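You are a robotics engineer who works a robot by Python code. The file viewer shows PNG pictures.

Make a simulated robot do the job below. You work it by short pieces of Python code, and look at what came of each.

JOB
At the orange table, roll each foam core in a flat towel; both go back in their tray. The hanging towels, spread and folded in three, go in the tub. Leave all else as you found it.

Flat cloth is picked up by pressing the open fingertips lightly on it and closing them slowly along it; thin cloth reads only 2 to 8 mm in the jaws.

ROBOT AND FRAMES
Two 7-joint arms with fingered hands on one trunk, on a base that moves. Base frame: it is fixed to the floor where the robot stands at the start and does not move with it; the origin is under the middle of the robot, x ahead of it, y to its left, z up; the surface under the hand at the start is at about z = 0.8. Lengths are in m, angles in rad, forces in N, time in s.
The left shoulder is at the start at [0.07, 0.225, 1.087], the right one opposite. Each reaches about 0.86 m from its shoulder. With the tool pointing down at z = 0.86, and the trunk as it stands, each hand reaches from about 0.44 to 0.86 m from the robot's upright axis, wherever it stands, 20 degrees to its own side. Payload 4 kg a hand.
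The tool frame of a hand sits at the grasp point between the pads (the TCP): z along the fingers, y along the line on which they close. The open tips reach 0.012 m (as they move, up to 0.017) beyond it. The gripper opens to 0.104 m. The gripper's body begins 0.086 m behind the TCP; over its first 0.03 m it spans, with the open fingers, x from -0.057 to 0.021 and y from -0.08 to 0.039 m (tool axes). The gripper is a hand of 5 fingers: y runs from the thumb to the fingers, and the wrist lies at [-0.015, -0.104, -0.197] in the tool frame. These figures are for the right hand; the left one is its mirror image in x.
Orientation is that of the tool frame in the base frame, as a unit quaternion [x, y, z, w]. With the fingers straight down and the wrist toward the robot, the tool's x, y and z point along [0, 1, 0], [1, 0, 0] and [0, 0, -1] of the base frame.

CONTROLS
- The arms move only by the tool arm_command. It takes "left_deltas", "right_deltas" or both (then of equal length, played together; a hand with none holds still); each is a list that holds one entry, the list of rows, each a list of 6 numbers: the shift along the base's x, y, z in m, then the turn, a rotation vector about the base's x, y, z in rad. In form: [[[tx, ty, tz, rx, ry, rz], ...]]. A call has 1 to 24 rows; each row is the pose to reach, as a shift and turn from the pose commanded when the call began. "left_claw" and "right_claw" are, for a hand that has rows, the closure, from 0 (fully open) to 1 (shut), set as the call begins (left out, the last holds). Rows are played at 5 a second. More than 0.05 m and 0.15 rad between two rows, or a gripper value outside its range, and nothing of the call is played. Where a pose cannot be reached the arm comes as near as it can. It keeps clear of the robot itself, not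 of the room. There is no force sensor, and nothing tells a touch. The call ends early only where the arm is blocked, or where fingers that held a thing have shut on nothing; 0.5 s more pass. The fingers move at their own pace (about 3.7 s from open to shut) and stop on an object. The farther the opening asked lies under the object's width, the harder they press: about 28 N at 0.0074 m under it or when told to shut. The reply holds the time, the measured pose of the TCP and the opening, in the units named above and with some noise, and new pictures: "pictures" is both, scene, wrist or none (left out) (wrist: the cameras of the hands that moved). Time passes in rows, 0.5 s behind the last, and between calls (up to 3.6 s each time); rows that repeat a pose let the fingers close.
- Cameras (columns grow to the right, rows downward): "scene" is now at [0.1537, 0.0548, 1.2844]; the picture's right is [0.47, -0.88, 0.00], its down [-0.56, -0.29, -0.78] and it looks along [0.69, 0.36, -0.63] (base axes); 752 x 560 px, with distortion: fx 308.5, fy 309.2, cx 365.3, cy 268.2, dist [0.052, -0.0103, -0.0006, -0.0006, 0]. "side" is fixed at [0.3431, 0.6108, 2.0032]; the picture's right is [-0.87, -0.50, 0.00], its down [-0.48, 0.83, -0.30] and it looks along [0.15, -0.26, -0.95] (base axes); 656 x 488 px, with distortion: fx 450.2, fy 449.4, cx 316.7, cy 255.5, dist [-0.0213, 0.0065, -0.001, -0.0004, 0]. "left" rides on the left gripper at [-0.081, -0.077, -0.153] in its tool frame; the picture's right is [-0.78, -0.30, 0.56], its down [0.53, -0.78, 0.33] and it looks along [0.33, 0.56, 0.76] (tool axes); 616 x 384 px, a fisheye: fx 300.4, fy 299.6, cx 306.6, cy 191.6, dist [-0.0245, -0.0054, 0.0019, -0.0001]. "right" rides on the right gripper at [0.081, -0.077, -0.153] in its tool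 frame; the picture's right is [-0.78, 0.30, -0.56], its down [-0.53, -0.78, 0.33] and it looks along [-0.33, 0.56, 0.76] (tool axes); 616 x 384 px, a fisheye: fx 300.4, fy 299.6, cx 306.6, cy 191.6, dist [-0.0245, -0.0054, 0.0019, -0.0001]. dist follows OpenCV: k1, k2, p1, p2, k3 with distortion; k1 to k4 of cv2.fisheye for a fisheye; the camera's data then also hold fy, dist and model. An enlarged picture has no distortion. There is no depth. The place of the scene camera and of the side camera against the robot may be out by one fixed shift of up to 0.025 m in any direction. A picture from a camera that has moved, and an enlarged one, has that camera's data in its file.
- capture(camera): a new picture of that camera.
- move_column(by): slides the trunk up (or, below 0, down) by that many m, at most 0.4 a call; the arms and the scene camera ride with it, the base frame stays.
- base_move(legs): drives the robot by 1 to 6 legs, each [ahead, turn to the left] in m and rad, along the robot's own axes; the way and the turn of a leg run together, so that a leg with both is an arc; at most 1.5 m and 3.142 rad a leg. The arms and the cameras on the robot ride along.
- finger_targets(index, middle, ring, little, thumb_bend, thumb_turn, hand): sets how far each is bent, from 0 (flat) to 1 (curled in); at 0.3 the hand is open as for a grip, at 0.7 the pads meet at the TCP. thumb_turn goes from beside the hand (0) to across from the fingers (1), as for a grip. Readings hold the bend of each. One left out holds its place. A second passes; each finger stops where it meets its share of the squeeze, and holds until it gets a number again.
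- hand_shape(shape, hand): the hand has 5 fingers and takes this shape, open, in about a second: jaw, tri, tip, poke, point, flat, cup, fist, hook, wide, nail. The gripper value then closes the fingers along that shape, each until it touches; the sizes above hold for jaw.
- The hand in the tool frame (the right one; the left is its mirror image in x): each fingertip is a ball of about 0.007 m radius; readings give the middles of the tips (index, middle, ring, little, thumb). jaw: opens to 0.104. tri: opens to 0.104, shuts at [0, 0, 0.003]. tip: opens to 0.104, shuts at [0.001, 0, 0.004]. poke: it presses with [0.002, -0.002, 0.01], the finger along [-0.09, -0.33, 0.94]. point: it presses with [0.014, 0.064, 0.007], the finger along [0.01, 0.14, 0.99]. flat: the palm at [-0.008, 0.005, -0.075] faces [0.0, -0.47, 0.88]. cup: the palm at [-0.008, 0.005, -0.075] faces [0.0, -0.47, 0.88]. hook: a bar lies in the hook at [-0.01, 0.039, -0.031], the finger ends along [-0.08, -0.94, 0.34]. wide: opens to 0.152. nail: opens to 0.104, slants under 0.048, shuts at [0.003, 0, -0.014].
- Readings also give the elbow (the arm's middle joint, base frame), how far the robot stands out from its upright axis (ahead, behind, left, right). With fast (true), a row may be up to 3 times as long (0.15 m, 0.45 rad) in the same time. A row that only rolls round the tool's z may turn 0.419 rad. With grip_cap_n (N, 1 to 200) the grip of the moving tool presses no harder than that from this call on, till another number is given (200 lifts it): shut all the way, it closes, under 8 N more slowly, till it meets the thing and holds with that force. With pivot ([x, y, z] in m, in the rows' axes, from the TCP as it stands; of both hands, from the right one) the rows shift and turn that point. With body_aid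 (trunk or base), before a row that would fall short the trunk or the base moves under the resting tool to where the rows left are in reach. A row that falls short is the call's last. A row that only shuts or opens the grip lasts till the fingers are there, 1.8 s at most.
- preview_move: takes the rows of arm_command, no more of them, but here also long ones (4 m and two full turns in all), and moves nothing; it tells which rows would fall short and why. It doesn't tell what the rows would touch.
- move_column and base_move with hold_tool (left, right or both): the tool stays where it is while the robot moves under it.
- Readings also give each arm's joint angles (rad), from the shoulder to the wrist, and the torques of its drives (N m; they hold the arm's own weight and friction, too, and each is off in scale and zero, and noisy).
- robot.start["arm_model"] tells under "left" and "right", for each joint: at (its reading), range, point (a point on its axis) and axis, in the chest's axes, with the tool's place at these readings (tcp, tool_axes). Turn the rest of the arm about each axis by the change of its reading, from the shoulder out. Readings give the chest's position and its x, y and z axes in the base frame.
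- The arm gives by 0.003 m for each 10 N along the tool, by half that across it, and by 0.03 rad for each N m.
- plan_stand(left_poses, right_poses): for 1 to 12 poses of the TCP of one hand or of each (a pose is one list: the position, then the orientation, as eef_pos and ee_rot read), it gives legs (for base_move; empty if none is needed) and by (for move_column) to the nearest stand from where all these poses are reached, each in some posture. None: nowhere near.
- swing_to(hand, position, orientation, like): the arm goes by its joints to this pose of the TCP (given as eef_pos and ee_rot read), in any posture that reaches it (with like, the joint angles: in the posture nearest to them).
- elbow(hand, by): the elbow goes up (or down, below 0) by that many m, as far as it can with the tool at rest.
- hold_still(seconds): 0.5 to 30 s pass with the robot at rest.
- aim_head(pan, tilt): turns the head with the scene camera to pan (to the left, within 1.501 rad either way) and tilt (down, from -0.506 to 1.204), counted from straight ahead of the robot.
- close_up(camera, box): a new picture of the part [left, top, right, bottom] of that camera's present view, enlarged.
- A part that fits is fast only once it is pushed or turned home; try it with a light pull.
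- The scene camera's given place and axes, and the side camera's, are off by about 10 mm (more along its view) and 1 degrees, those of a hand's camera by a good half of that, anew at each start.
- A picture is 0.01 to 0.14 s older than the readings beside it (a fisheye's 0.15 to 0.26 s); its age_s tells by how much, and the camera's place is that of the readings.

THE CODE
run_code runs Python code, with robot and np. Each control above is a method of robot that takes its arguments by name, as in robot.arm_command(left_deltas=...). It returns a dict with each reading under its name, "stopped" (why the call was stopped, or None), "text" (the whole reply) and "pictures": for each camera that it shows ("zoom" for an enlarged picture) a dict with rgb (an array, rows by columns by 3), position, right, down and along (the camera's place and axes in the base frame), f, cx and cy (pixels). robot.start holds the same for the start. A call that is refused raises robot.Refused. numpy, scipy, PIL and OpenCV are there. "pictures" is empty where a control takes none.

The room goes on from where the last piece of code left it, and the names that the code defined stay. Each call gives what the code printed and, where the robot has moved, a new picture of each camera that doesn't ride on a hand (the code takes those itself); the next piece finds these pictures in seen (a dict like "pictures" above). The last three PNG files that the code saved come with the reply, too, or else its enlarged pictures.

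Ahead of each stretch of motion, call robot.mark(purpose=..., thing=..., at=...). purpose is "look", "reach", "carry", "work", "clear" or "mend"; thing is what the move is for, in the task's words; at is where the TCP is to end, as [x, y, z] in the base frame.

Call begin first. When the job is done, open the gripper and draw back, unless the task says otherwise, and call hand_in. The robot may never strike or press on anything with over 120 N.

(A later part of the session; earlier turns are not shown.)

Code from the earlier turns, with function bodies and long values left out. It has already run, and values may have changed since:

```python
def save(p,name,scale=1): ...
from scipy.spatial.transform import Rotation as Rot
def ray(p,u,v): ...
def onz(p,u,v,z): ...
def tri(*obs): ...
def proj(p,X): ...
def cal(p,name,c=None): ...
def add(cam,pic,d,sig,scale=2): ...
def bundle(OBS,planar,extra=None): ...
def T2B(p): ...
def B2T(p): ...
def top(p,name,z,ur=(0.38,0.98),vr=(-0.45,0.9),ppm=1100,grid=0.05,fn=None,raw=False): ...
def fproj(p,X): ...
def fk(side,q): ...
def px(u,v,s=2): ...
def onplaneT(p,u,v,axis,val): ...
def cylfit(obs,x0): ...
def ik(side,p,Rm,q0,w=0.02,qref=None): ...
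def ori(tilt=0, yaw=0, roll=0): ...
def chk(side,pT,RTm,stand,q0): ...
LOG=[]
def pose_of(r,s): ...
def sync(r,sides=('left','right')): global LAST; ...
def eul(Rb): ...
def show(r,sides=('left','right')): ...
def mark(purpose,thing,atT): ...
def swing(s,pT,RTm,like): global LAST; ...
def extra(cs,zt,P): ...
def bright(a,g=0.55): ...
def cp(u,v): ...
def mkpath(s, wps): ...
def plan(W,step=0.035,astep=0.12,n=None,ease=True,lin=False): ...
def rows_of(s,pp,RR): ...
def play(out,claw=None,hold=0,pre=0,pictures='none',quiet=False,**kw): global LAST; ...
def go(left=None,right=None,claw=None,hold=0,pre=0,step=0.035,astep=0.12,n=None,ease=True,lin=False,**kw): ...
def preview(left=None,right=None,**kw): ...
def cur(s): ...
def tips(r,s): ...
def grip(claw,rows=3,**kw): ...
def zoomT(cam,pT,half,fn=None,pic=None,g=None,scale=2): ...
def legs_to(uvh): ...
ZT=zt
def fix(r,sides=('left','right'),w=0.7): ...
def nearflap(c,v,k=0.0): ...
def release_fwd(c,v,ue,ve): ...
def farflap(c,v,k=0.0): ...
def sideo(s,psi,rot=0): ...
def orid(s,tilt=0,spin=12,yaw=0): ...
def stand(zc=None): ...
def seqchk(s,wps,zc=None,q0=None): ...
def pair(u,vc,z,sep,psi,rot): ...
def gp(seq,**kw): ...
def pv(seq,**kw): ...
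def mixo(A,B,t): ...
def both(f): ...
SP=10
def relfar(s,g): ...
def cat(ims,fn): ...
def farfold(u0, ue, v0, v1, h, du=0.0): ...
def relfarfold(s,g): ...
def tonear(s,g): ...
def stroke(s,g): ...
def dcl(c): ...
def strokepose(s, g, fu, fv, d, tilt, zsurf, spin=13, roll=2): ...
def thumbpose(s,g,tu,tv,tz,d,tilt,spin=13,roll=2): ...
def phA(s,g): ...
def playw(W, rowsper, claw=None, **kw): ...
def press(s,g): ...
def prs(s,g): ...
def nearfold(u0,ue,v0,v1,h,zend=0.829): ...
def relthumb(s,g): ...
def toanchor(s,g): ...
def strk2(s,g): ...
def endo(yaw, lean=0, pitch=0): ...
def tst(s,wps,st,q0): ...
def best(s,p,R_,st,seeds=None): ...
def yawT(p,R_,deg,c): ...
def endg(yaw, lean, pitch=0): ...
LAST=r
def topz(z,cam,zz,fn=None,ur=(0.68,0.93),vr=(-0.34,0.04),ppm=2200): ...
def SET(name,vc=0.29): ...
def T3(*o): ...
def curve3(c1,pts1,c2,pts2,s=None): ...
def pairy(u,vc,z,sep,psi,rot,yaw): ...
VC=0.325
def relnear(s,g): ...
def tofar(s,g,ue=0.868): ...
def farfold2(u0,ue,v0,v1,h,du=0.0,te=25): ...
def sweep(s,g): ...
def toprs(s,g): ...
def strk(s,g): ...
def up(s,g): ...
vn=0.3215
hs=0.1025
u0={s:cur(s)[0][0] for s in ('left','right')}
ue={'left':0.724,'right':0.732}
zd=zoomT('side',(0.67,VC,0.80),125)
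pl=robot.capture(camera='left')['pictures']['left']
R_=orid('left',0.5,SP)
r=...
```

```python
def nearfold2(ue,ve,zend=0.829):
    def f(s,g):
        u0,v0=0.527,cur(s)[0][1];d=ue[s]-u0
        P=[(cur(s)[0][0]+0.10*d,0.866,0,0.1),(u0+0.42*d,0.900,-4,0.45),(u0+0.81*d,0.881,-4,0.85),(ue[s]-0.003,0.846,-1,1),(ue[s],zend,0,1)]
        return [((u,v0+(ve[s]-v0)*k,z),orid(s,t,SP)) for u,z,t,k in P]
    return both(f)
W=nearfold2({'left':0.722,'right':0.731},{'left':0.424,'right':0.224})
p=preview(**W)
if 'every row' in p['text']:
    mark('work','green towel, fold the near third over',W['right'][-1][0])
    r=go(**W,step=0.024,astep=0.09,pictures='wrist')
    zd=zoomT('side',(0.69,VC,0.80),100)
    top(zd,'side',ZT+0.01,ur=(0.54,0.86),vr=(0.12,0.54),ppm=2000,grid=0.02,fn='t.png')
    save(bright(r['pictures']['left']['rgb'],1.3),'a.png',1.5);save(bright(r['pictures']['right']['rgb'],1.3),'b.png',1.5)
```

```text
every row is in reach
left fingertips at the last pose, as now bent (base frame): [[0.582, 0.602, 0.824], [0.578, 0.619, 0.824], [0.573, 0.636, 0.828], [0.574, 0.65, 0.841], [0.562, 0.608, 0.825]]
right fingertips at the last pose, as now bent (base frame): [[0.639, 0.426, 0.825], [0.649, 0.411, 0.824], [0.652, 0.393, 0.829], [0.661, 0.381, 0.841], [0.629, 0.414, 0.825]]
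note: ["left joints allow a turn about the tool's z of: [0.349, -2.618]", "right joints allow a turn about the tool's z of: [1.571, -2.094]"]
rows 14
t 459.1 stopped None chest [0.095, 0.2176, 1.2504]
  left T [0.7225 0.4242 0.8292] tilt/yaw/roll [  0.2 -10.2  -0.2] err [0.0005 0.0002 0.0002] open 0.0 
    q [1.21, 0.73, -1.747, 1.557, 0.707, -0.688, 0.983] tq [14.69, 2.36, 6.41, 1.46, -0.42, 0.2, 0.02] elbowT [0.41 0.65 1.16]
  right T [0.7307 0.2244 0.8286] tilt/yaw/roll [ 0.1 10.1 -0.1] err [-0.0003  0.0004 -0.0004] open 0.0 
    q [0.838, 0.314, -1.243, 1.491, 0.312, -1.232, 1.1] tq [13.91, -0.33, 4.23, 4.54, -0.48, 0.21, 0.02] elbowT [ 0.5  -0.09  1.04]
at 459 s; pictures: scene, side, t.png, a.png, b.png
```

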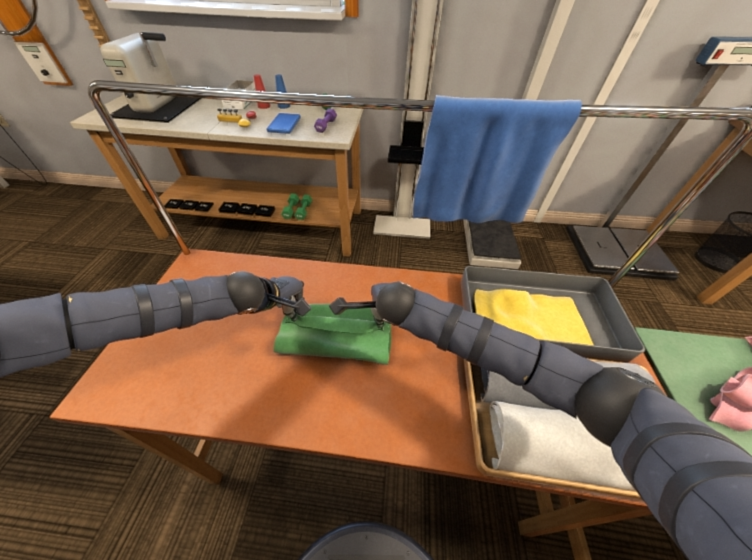

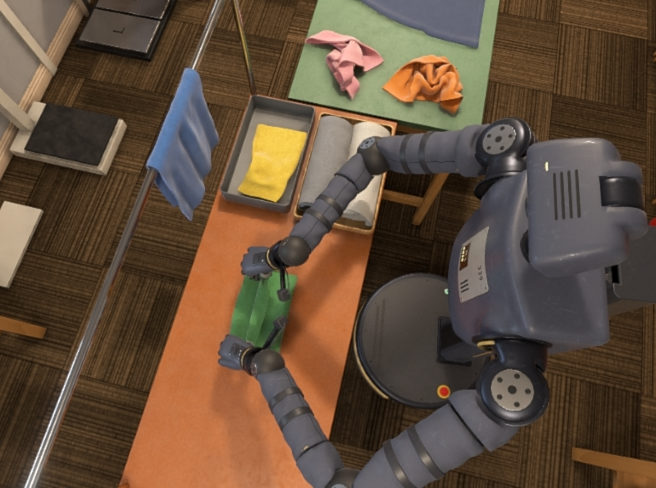

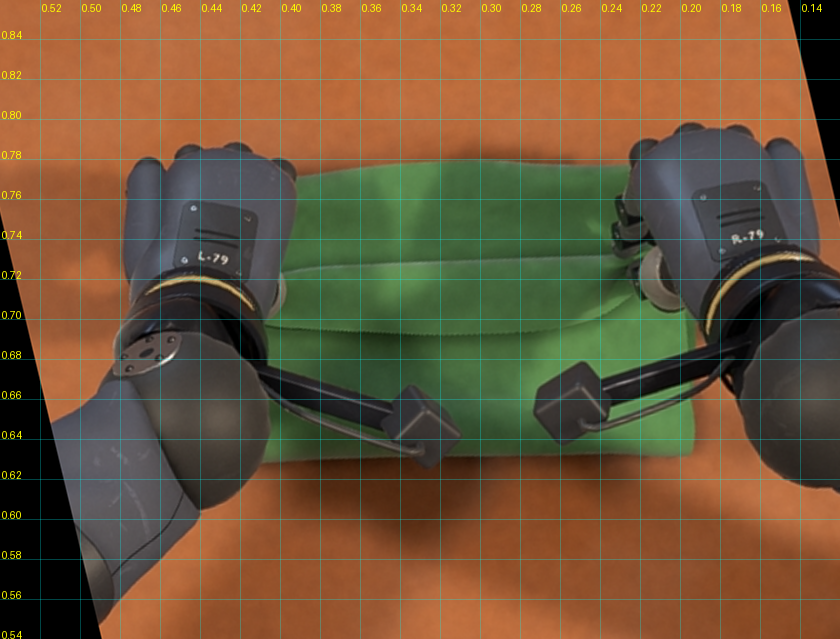

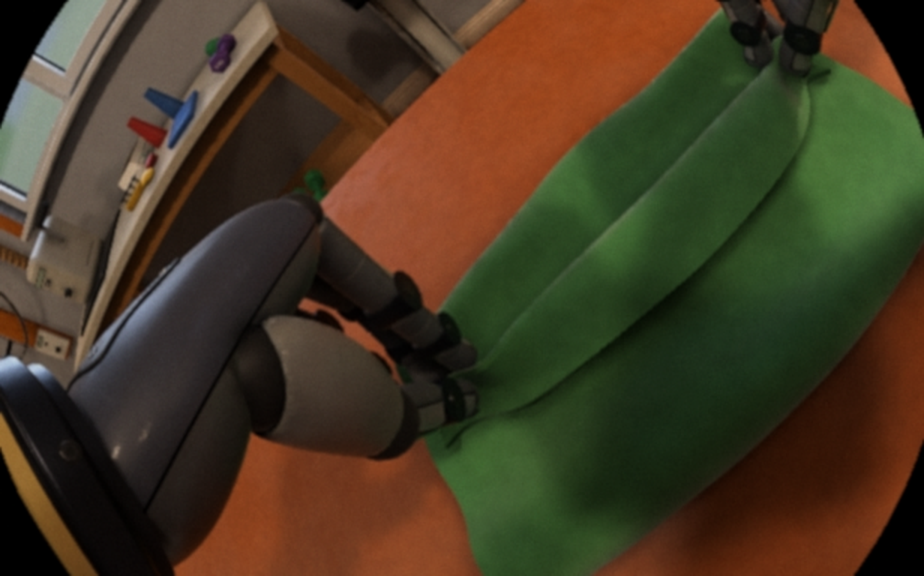

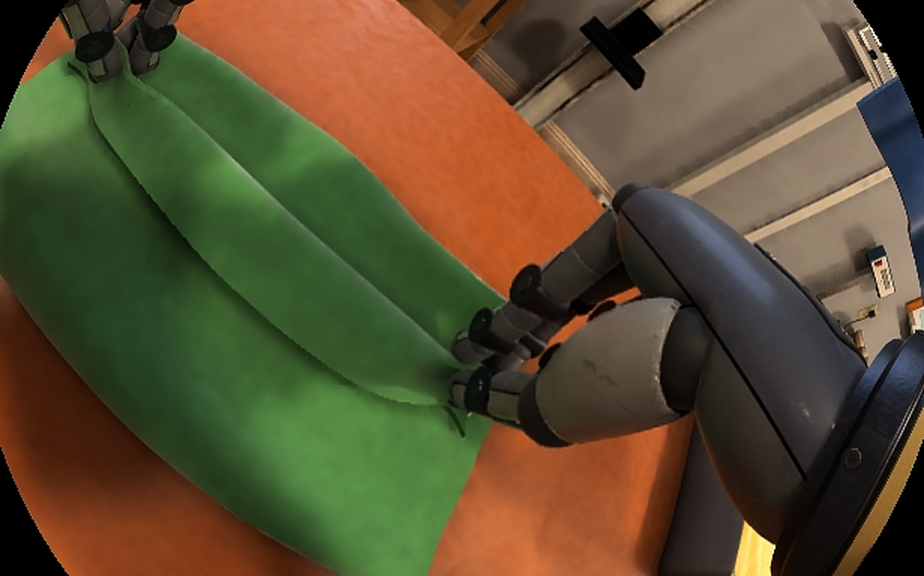

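```python
TA={'left':(0.647,0.431),'right':(0.654,0.218)};dA=0.033
def toanchor(s,g):
    p,R_=cur(s)
    a0=(p+[0.002,0,0.001],R_);a=(p+[0.002,0,0.024],orid(s,2,SP))
    b=thumbpose(s,g,TA[s][0]+0.010,TA[s][1],0.847,dA,6,spin=10)
    c=thumbpose(s,g,*TA[s],0.830,dA,7,spin=10)
    d=thumbpose(s,g,*TA[s],0.8140,dA,7,spin=10)
    return [a0,a,b,c,d]
W=both(toanchor)
p=preview(**W)
if 'every row is in reach' in p['text']:
    mark('work','green towel, smooth the near flap',W['right'][-1][0])
    r=playw(W,[3,2,3,1,2],claw={'left':0.82,'right':0.82},pictures='wrist')
    print(tips(r,'left').round(4));print(tips(r,'right').round(4))
    zd=zoomT('side',(0.69,VC,0.80),100)
    top(zd,'side',ZT+0.01,ur=(0.54,0.86),vr=(0.12,0.54),ppm=2000,grid=0.02,fn='t.png')
    save(bright(r['pictures']['left']['rgb'],1.3),'a.png',1.5);save(bright(r['pictures']['right']['rgb'],1.3),'b.png',1.5)
```

```text
every row is in reach
left fingertips at the last pose, as now bent (base frame): [[0.524, 0.591, 0.814], [0.521, 0.607, 0.815], [0.515, 0.624, 0.817], [0.513, 0.638, 0.83], [0.508, 0.596, 0.813]]
right fingertips at the last pose, as now bent (base frame): [[0.582, 0.406, 0.815], [0.592, 0.391, 0.814], [0.594, 0.373, 0.818], [0.601, 0.36, 0.83], [0.571, 0.394, 0.813]]
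note: ["left joints allow a turn about the tool's z of: [0.873, -2.443]", "right joints allow a turn about the tool's z of: [1.396, -1.222]"]
rows 11
t 462.4 stopped None chest [0.0936, 0.2164, 1.252]
  left T [0.6629 0.4279 0.8214] tilt/yaw/roll [ 7.4 -9.9 -0.9] err [ 0.0001 -0.0004  0.0026] open 0.0195 
    q [1.028, 0.894, -1.674, 1.801, 0.281, -0.698, 1.26] tq [10.87, 3.28, 4.21, 1.48, -0.18, -0.18, -0.12] elbowT [0.35 0.68 1.14]
  right T [0.6687 0.2212 0.8213] tilt/yaw/roll [ 7.1 10.   0.7] err [-0.0011  0.0005  0.0025] open 0.0198 
    q [0.703, 0.393, -1.311, 1.735, 0.049, -1.288, 1.285] tq [9.76, -0.3, 3.22, 3.02, -0.34, -0.03, -0.04] elbowT [ 0.46 -0.12  1.02]
[[0.6779 0.4197 0.8198]
 [0.6813 0.4355 0.8205]
 [0.684  0.4535 0.8222]
 [0.6872 0.4661 0.8352]
 [0.6463 0.4308 0.8167]]
[[0.6843 0.2298 0.8193]
 [0.6875 0.2139 0.8193]
 [0.6904 0.1962 0.8233]
 [0.6923 0.182  0.8346]
 [0.6524 0.2187 0.8169]]
at 462 s; pictures: scene, side, t.png, a.png, b.png
```

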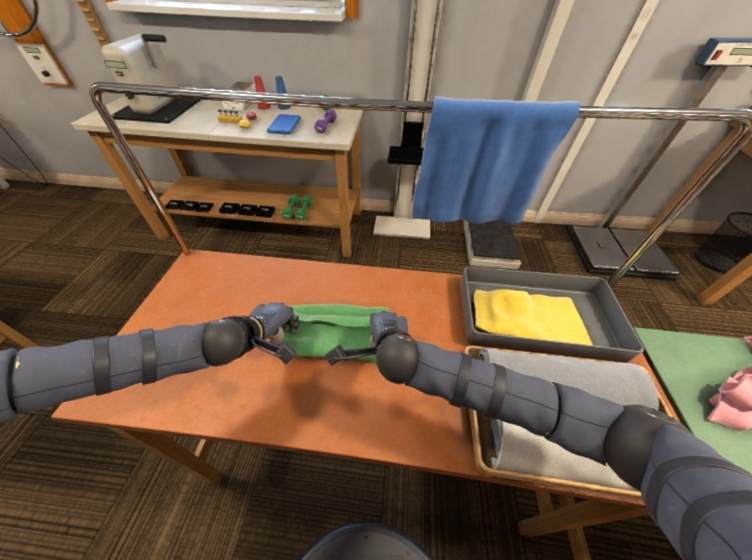

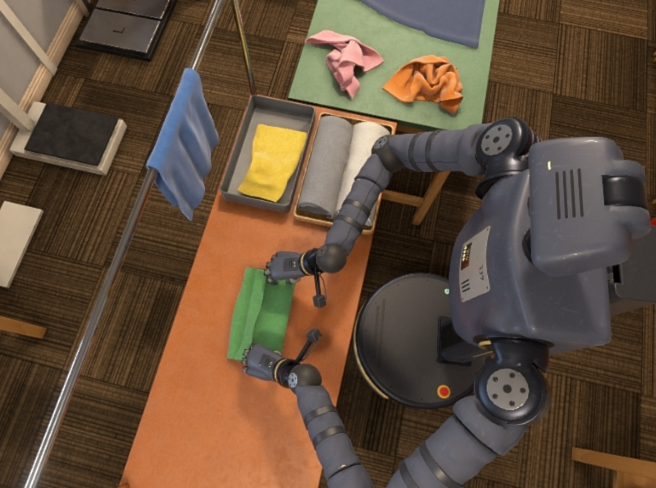

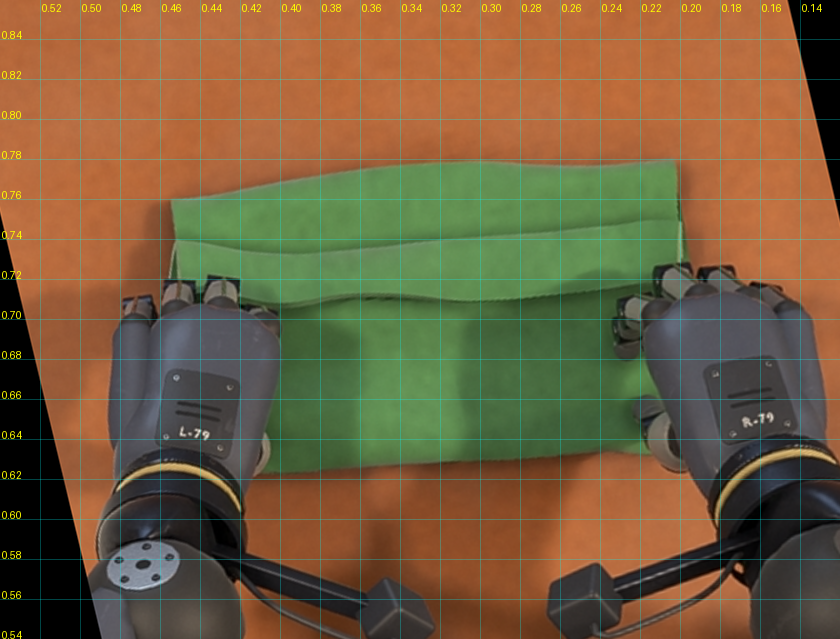

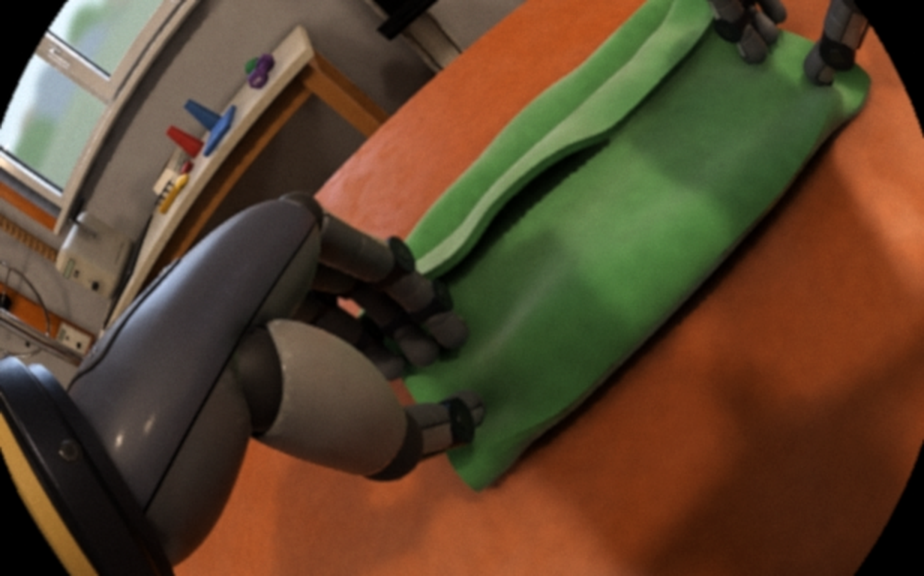

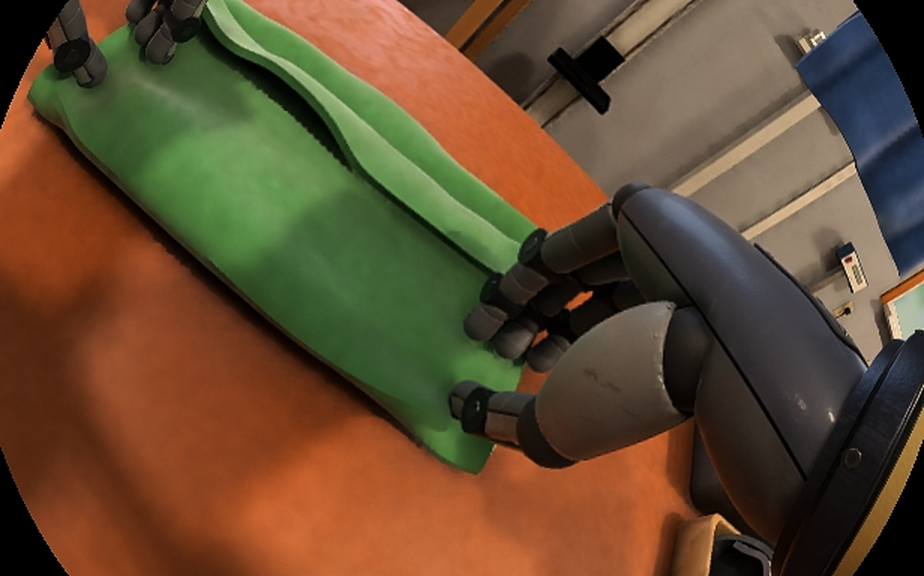

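```python
def strk2(s,g):
    p,R_=cur(s);R2=ori(5.8,0,-g*2)@Rot.from_euler('z',g*10,degrees=True).as_matrix()
    return [(np.array([p[0]+0.002,p[1]-g*0.003,0.8198]),R2),(np.array([p[0]+0.006,p[1]-g*0.006,0.8212]),R2)]
W=both(strk2)
r=playw(W,[5,7],claw={'left':0.02,'right':0.02},pictures='wrist')
print(tips(r,'left').round(4));print(tips(r,'right').round(4))
zd=zoomT('side',(0.67,VC,0.80),100)
top(zd,'side',ZT+0.01,ur=(0.52,0.84),vr=(0.12,0.54),ppm=2000,grid=0.02,fn='t.png')
save(bright(r['pictures']['left']['rgb'],1.3),'a.png',1.5);save(bright(r['pictures']['right']['rgb'],1.3),'b.png',1.5)
```

```text
note: ["left joints allow a turn about the tool's z of: [0.698, -2.443]", "right joints allow a turn about the tool's z of: [1.396, -1.222]"]
rows 12
t 465.3 stopped None chest [0.0943, 0.217, 1.251]
  left T [0.6675 0.4225 0.823 ] tilt/yaw/roll [  5.5 -10.1  -1. ] err [-0.0013  0.0002  0.0018] open 0.0983 
    q [1.065, 0.869, -1.689, 1.787, 0.363, -0.714, 1.215] tq [11.98, 2.34, 5.12, 2.03, -0.38, 0.48, 0.03] elbowT [0.36 0.67 1.14]
  right T [0.6752 0.2261 0.822 ] tilt/yaw/roll [5.8 9.9 0.8] err [-0.0006 -0.0006  0.0008] open 0.0986 
    q [0.733, 0.375, -1.312, 1.705, 0.098, -1.29, 1.274] tq [10.73, -0.95, 3.41, 4.69, -0.61, 0.27, 0.02] elbowT [ 0.47 -0.11  1.02]
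[[0.7234 0.4071 0.8255]
 [0.7266 0.4233 0.8245]
 [0.7301 0.4401 0.8279]
 [0.7284 0.4558 0.8468]
 [0.6127 0.4327 0.8153]]
[[0.7284 0.2416 0.8242]
 [0.7343 0.2247 0.8232]
 [0.7375 0.2085 0.8278]
 [0.7329 0.193  0.8439]
 [0.6134 0.2135 0.8169]]
at 465 s; pictures: scene, side, t.png, a.png, b.png
```

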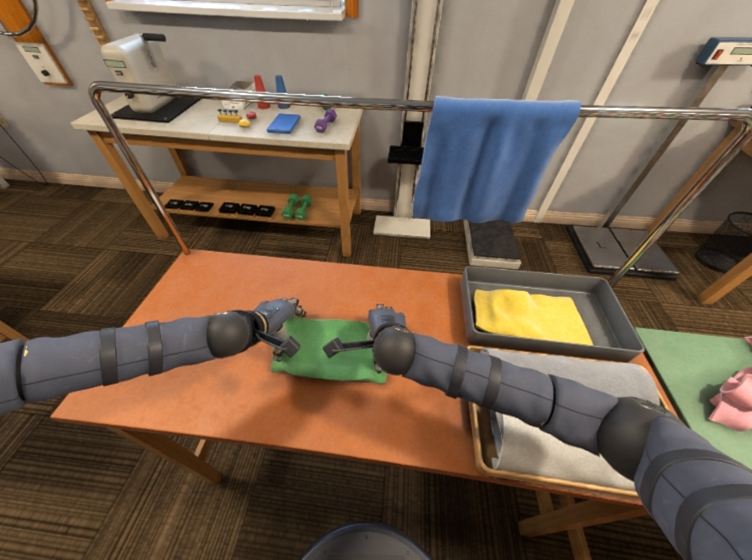

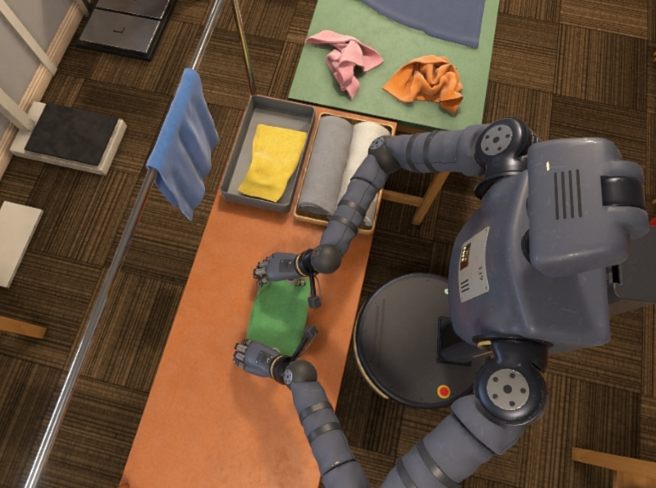

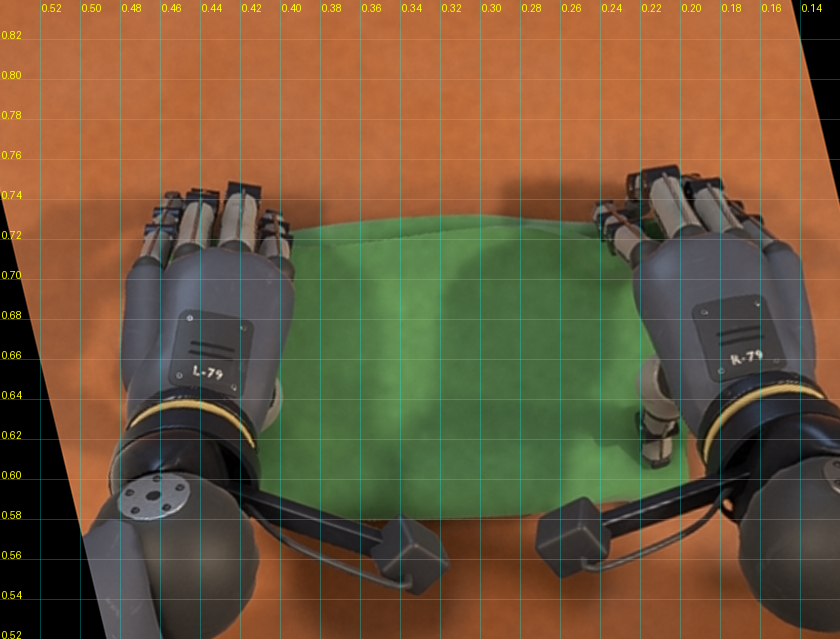

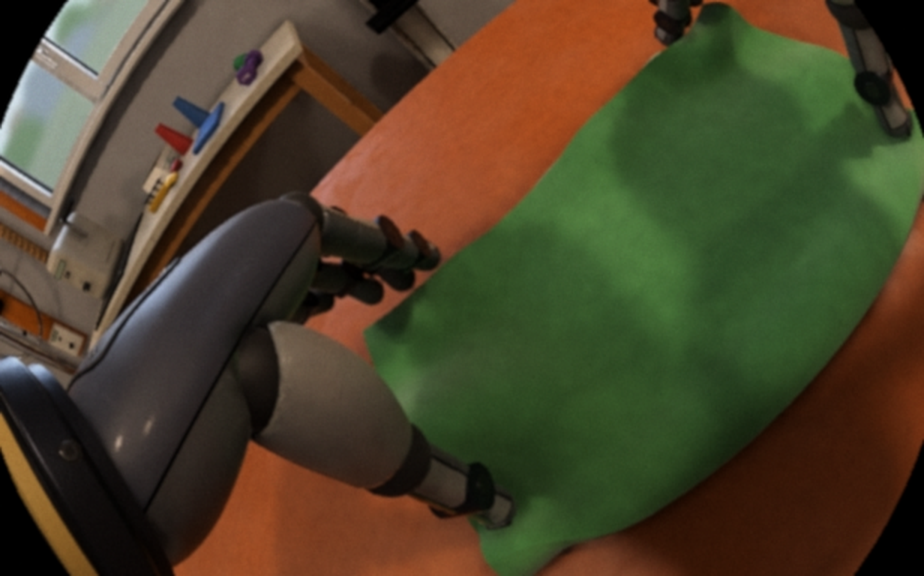

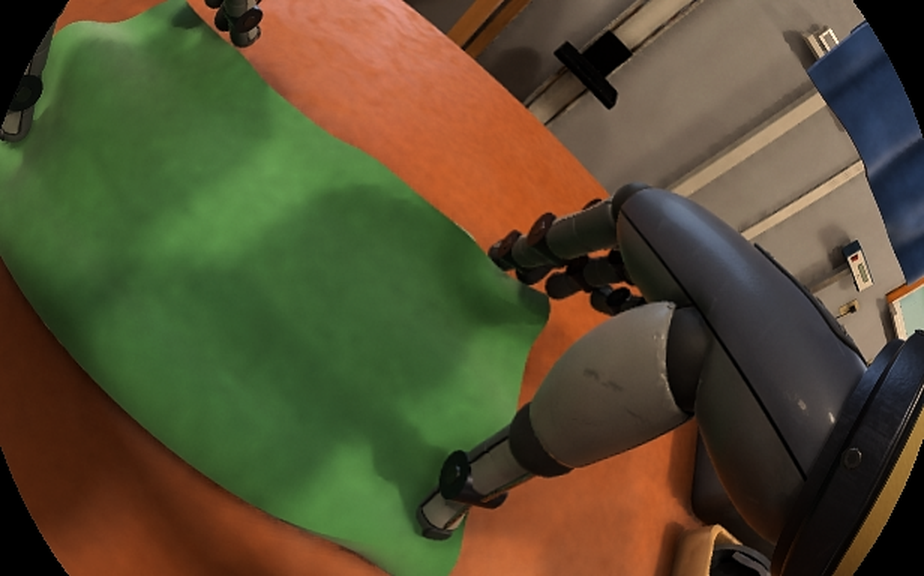

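```python
def up(s,g):
    p,R_=cur(s);return [(p+[0.001,0,0.022],R_),((0.70,0.315+g*0.095,0.925),orid(s,4,16))]
W=both(up)
mark('clear','green towel',W['right'][-1][0])
r=go(**W,n=6,claw={'left':0.58,'right':0.56})
zd=zoomT('scene',(0.66,VC,0.81),80,'a.png',scale=1.3,g=1.2)
if not r['stopped']:
    mark('mend','yellow towel in the tub',(0.756,-0.22,0.82))
    r=robot.base_move(legs=[[0.0,float(np.radians(-15-stand()[2]))]])
    print(r['stopped']);sync(r);print(stand());show(r,['left','right'])
    zd=zoomT('side',(0.67,VC,0.80),100)
    top(zd,'side',ZT+0.01,ur=(0.52,0.84),vr=(0.12,0.54),ppm=2000,grid=0.02,fn='t.png')
```

```text
note: ["left joints allow a turn about the tool's z of: [0.349, -2.443]", "right joints allow a turn about the tool's z of: [0.873, -3.665]"]
rows 6
t 467.1 stopped None chest [0.0952, 0.2174, 1.2512]
  left T [0.7002 0.4105 0.9245] tilt/yaw/roll [  3.8 -15.7   1.2] err [ 0.0002  0.0005 -0.0005] open 0.0403 
    q [1.349, 0.862, -1.712, 1.841, 0.757, -0.805, 0.925] tq [14.75, 0.77, 7.35, 0.91, -0.37, 0.53, 0.0] elbowT [0.39 0.68 1.2 ]
  right T [0.7004 0.2198 0.9249] tilt/yaw/roll [ 3.9 16.  -1.2] err [ 0.0004 -0.0002 -0.0001] open 0.0443 
    q [0.913, 0.415, -1.21, 1.82, 0.37, -1.417, 1.056] tq [13.37, 0.46, 5.19, 4.14, -0.71, 0.36, 0.07] elbowT [ 0.51 -0.12  1.07]
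None
(np.float64(0.1520985900543937), np.float64(0.18344557477209827), np.float64(-15.340086096123802), np.float64(1.2512))
t 468.8 stopped None chest [0.0951, 0.2185, 1.2512]
  left T [0.7456 0.1914 0.924 ] tilt/yaw/roll [  3.9 -38.    1.1] err [0. 0. 0.] open 0.044 
    q [1.347, 0.862, -1.714, 1.84, 0.761, -0.796, 0.915] tq [14.31, 1.33, 7.3, 1.54, -0.48, 0.62, 0.02] elbowT [0.56 0.55 1.2 ]
  right T [0.6745 0.0152 0.9253] tilt/yaw/roll [ 3.9 -5.7 -1.2] err [0. 0. 0.] open 0.0453 
    q [0.913, 0.415, -1.21, 1.824, 0.37, -1.421, 1.058] tq [14.32, -0.36, 5.02, 3.94, -0.65, 0.16, -0.04] elbowT [ 0.37 -0.23  1.07]
at 469 s; pictures: scene, side, a.png, t.png
```

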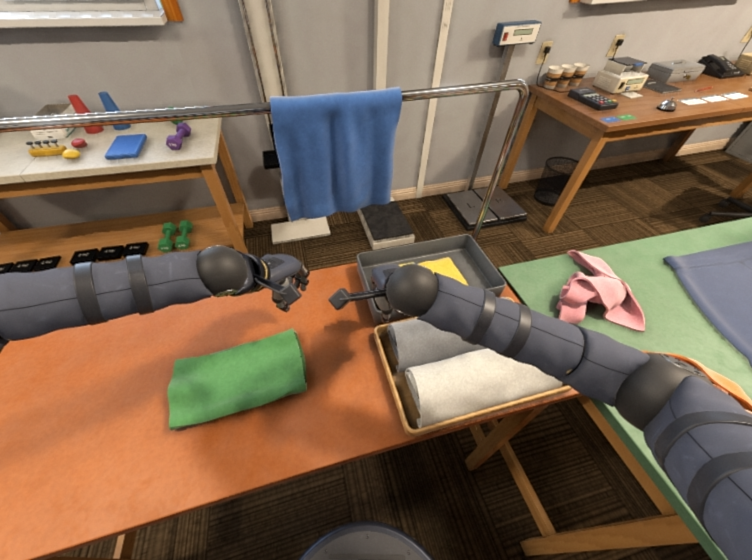

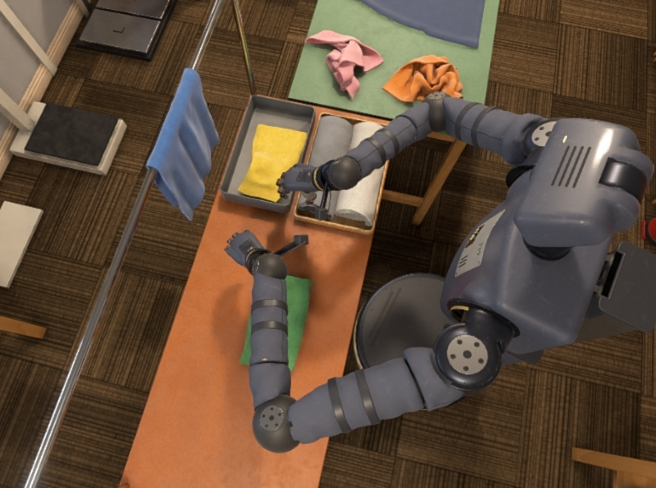

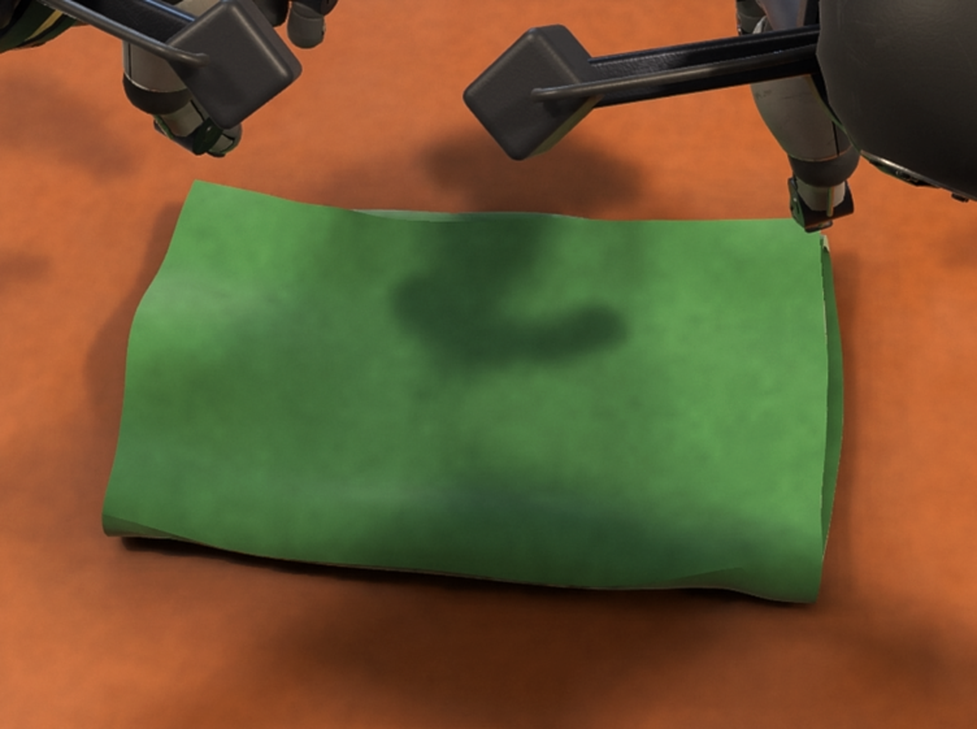

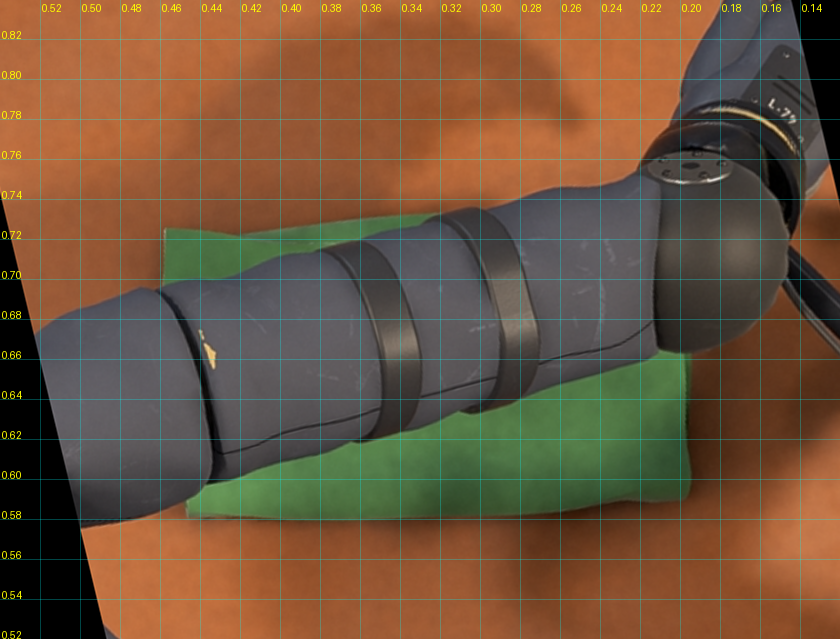

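```python
ST=18
PY={'left':(0.7735,-0.047),'right':(0.756,-0.219)}
def toY(s,g):
    p,R_=cur(s);u,v=PY[s]
    return [(((p[0]+u)/2,v+0.06,0.918),mixo(R_,orid(s,1,ST),0.7)),((u,v+0.008,0.892),orid(s,1,ST)),((u,v,0.858),orid(s,1,ST))]
def liftY(s,g):
    u,v=PY[s]
    return [((u,v,0.8205),orid(s,1,ST)),((0.82,-0.146+g*0.086,0.89),orid(s,12,ST)),((0.862,-0.146+g*0.086,0.918),orid(s,20,ST))]
p=preview(**both(lambda s,g:toY(s,g)+liftY(s,g)))
if 'every row' in p['text']:
    r=go(**both(toY),step=0.035,pictures='wrist')
    print(tips(r,'left').round(4));print(tips(r,'right').round(4))
    save(r['pictures']['left'],'a.png',1.5);save(r['pictures']['right'],'b.png',1.5)
    zoomT('side',(0.79,-0.14,0.84),75,'c.png',scale=1.3)
```

```text
every row is in reach
left fingertips at the last pose, as now bent (base frame): [[0.873, 0.174, 0.923], [0.874, 0.191, 0.925], [0.872, 0.207, 0.931], [0.872, 0.22, 0.944], [0.818, 0.183, 0.906]]
right fingertips at the last pose, as now bent (base frame): [[0.914, 0.038, 0.923], [0.923, 0.024, 0.925], [0.931, 0.009, 0.931], [0.937, -0.003, 0.945], [0.87, 0.0, 0.905]]
note: ["left joints allow a turn about the tool's z of: [1.222, -0.698]", "right joints allow a turn about the tool's z of: [2.094, -0.698]"]
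rows 11
t 471.4 stopped None chest [0.0955, 0.2172, 1.2509]
  left T [ 0.7735 -0.0474  0.8576] tilt/yaw/roll [  0.7 -18.1   0.3] err [ 0.     -0.0004 -0.0004] open 0.044 
    q [1.218, -0.005, -1.641, 0.963, 0.674, -1.009, 1.223] tq [19.01, -1.68, 5.11, 1.58, -0.66, 0.26, 0.04] elbowT [0.57 0.28 1.14]
  right T [ 0.7565 -0.2191  0.8576] tilt/yaw/roll [ 0.8 18.3 -0.1] err [ 0.0005 -0.0001 -0.0004] open 0.0453 
    q [1.002, 0.588, -1.108, 1.031, 1.297, -0.792, -0.307] tq [16.27, 3.53, 4.8, 3.35, 0.09, 0.63, 0.04] elbowT [ 0.35 -0.28  1.1 ]
[[ 0.7994 -0.0625  0.8536]
 [ 0.8045 -0.045   0.8543]
 [ 0.809  -0.0302  0.858 ]
 [ 0.8166 -0.0169  0.8699]
 [ 0.746  -0.0387  0.8539]]
[[ 0.7833 -0.203   0.8548]
 [ 0.7886 -0.2199  0.8542]
 [ 0.7933 -0.2367  0.8577]
 [ 0.8012 -0.2487  0.8698]
 [ 0.7284 -0.2287  0.8543]]
at 471 s; pictures: scene, side, a.png, b.png, c.png
```

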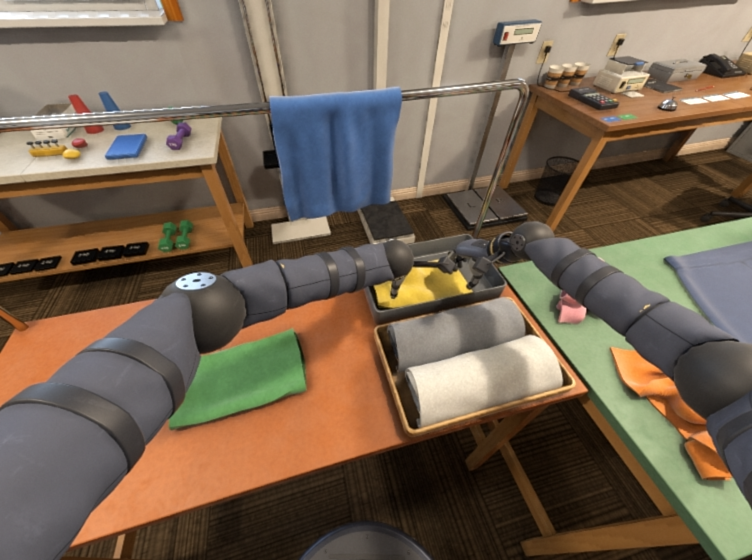

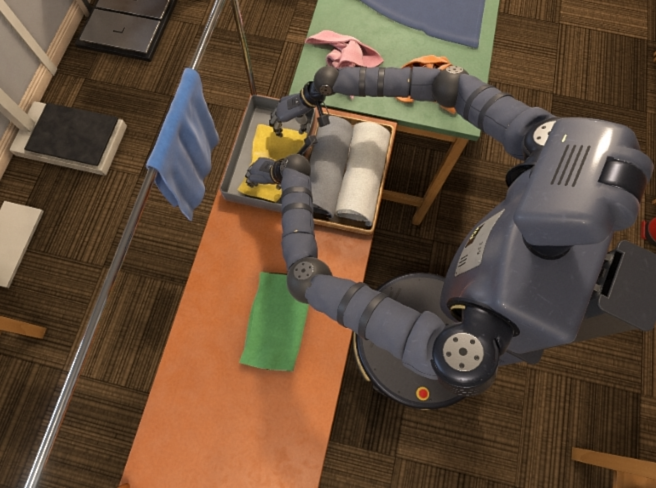

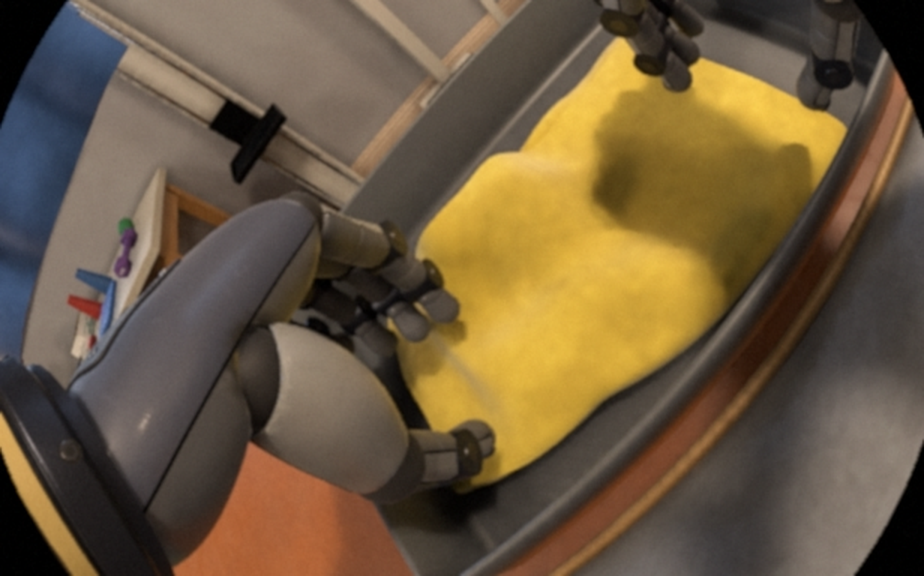

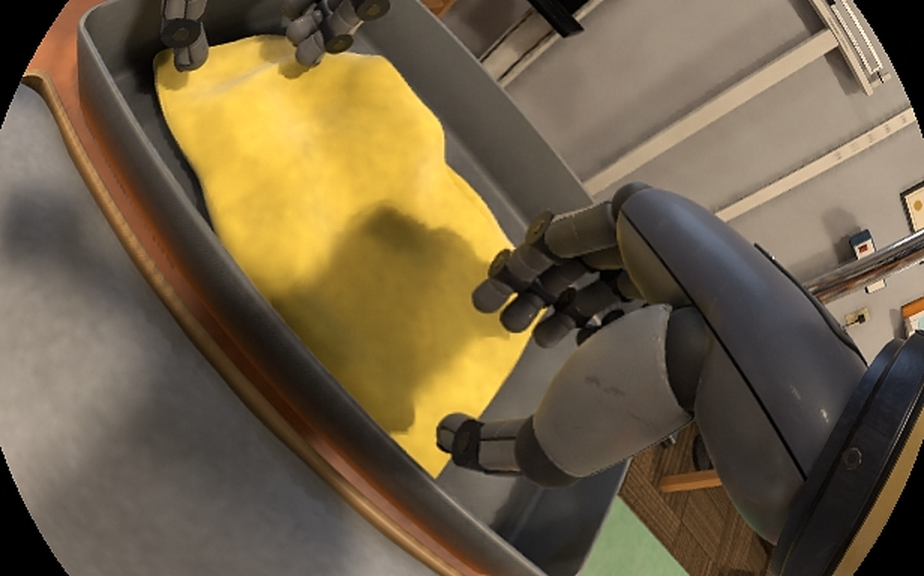

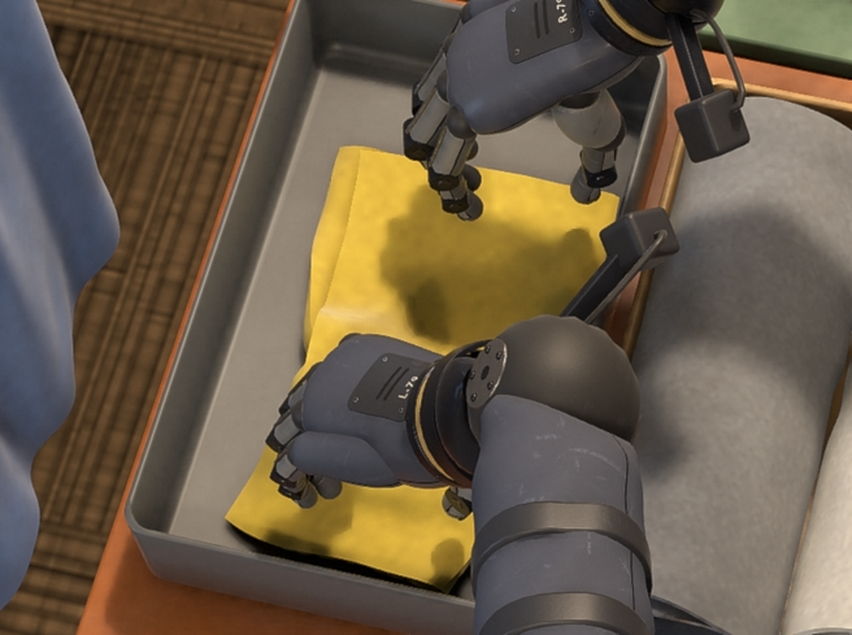

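```python
fix(LAST)
r=go(**both(lambda s,g:[((PY[s][0]+(0.001 if s=='left' else 0.0005),PY[s][1],0.8212),orid(s,1,ST))]),n=5,pictures='wrist')
print(tips(r,'left').round(4));print(tips(r,'right').round(4))
save(r['pictures']['left'],'a.png',1.5);save(r['pictures']['right'],'b.png',1.5)
zoomT('side',(0.79,-0.14,0.84),75,'c.png',scale=1.3)
```

```text
note: ["left joints allow a turn about the tool's z of: [0.698, -0.524]", "right joints allow a turn about the tool's z of: [1.92, -0.524]"]
rows 5
t 472.8 stopped None chest [0.0934, 0.2174, 1.2513]
  left T [ 0.7745 -0.048   0.826 ] tilt/yaw/roll [  1.3 -18.1   0.2] err [-0.     -0.001   0.0048] open 0.0434 
    q [1.143, -0.045, -1.609, 0.857, 0.602, -0.942, 1.203] tq [14.7, -1.55, 2.77, 1.36, -0.03, -0.12, -0.02] elbowT [0.56 0.27 1.11]
  right T [ 0.7559 -0.2193  0.8247] tilt/yaw/roll [ 1.2 18.3 -0.3] err [-0.0006 -0.0003  0.0035] open 0.0453 
    q [0.96, 0.541, -1.096, 0.934, 1.318, -0.731, -0.391] tq [13.86, 3.36, 2.72, 3.02, 0.05, 0.12, -0.07] elbowT [ 0.36 -0.27  1.09]
[[ 0.7996 -0.0625  0.8215]
 [ 0.8053 -0.0467  0.8237]
 [ 0.81   -0.0308  0.8266]
 [ 0.8174 -0.0175  0.8385]
 [ 0.7461 -0.0387  0.8223]]
[[ 0.7827 -0.2033  0.8221]
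 [ 0.788  -0.2202  0.8216]
 [ 0.7927 -0.2369  0.825 ]
 [ 0.8005 -0.2489  0.8373]
 [ 0.7278 -0.229   0.8212]]
at 473 s; pictures: scene, side, a.png, b.png, c.png
```

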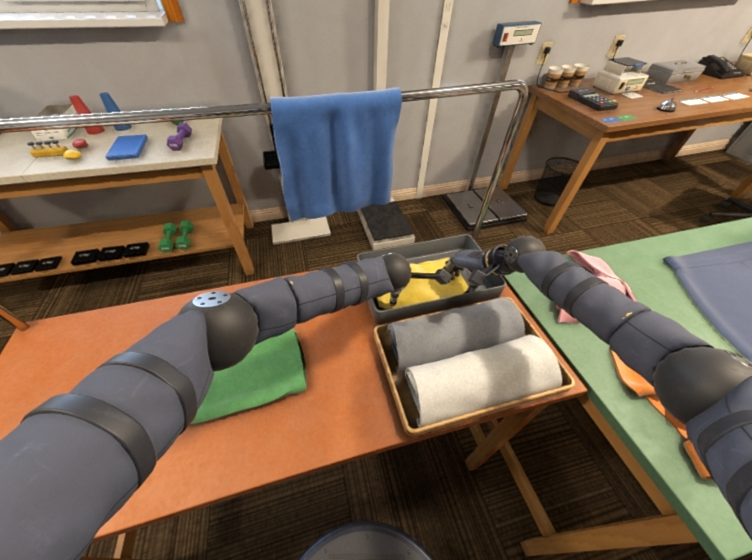

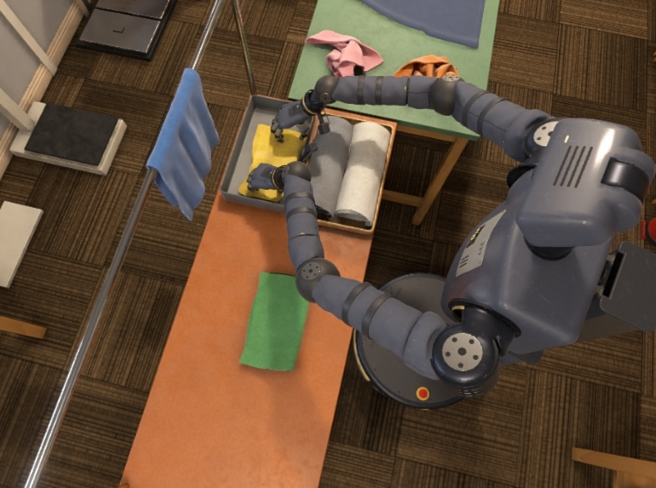

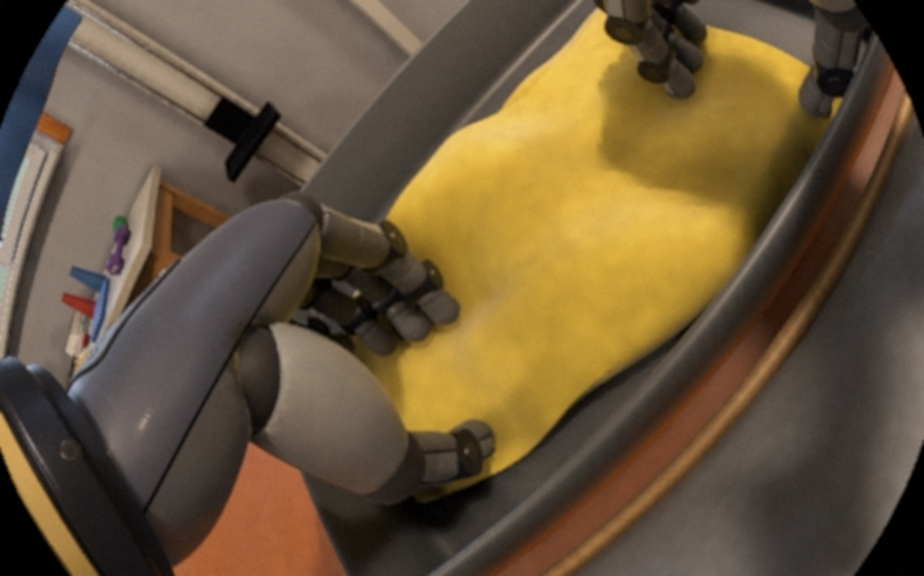

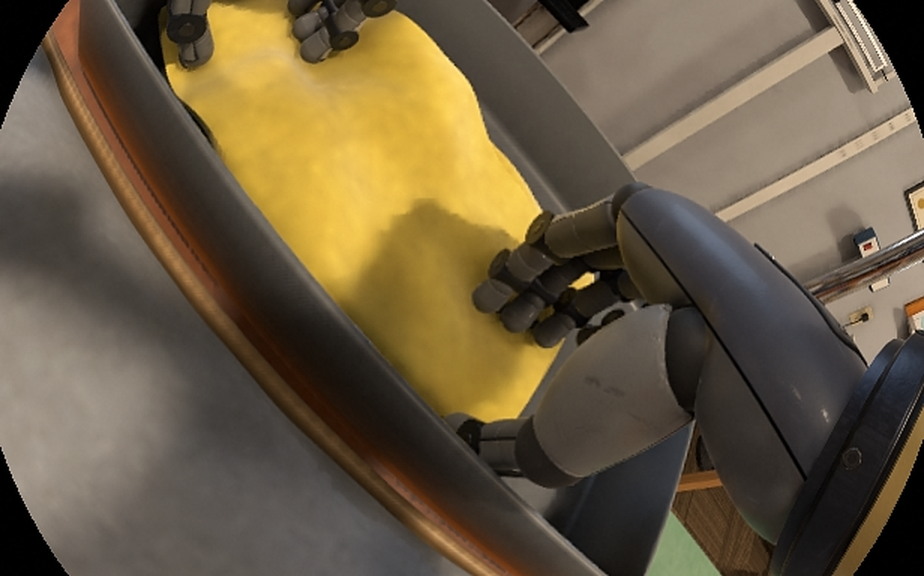

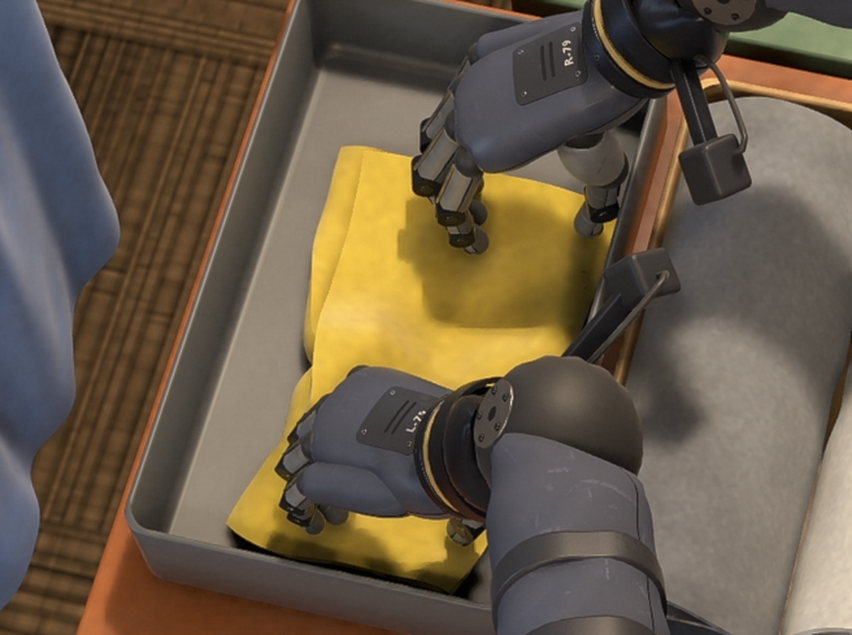

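```python
def cl(s,g):
    p,R_=cur(s);return [(np.array([p[0]+0.010,p[1]-g*0.001,0.8220 if s=='left' else 0.8215]),R_)]
r=go(**both(cl),claw={'left':1,'right':1},n=8,hold=1,ease=False,lin=True,grip_cap_n=15,pictures='wrist')
print(r['left_bend'],r['right_bend'])
save(r['pictures']['left'],'a.png',1.5);save(r['pictures']['right'],'b.png',1.5)
zoomT('side',(0.79,-0.14,0.84),75,'c.png',scale=1.3)
```

```text
note: ["left joints allow a turn about the tool's z of: [0.698, -0.524]", "right joints allow a turn about the tool's z of: [1.92, -0.349]"]
rows 9
t 475.1 stopped None chest [0.0931, 0.2176, 1.2511]
  left T [ 0.7833 -0.0491  0.827 ] tilt/yaw/roll [  1.1 -18.1   0.1] err [-0.0012 -0.0011  0.005 ] open 0.0081 
    q [1.147, -0.066, -1.597, 0.796, 0.627, -0.916, 1.157] tq [15.2, -0.81, 2.85, 0.62, -0.32, -0.26, -0.06] elbowT [0.56 0.26 1.12]
  right T [ 0.7664 -0.217   0.8262] tilt/yaw/roll [ 1.1 18.3 -0.2] err [-0.0001  0.001   0.0047] open 0.0019 
    q [0.979, 0.501, -1.089, 0.869, 1.333, -0.738, -0.428] tq [14.24, 4.05, 2.26, 1.46, -0.27, -0.03, -0.12] elbowT [ 0.37 -0.26  1.09]
[0.67, 0.68, 0.7, 0.7, 0.67, 1.0] [0.7, 0.7, 0.72, 0.72, 0.63, 1.0]
at 475 s; pictures: scene, side, a.png, b.png, c.png
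```

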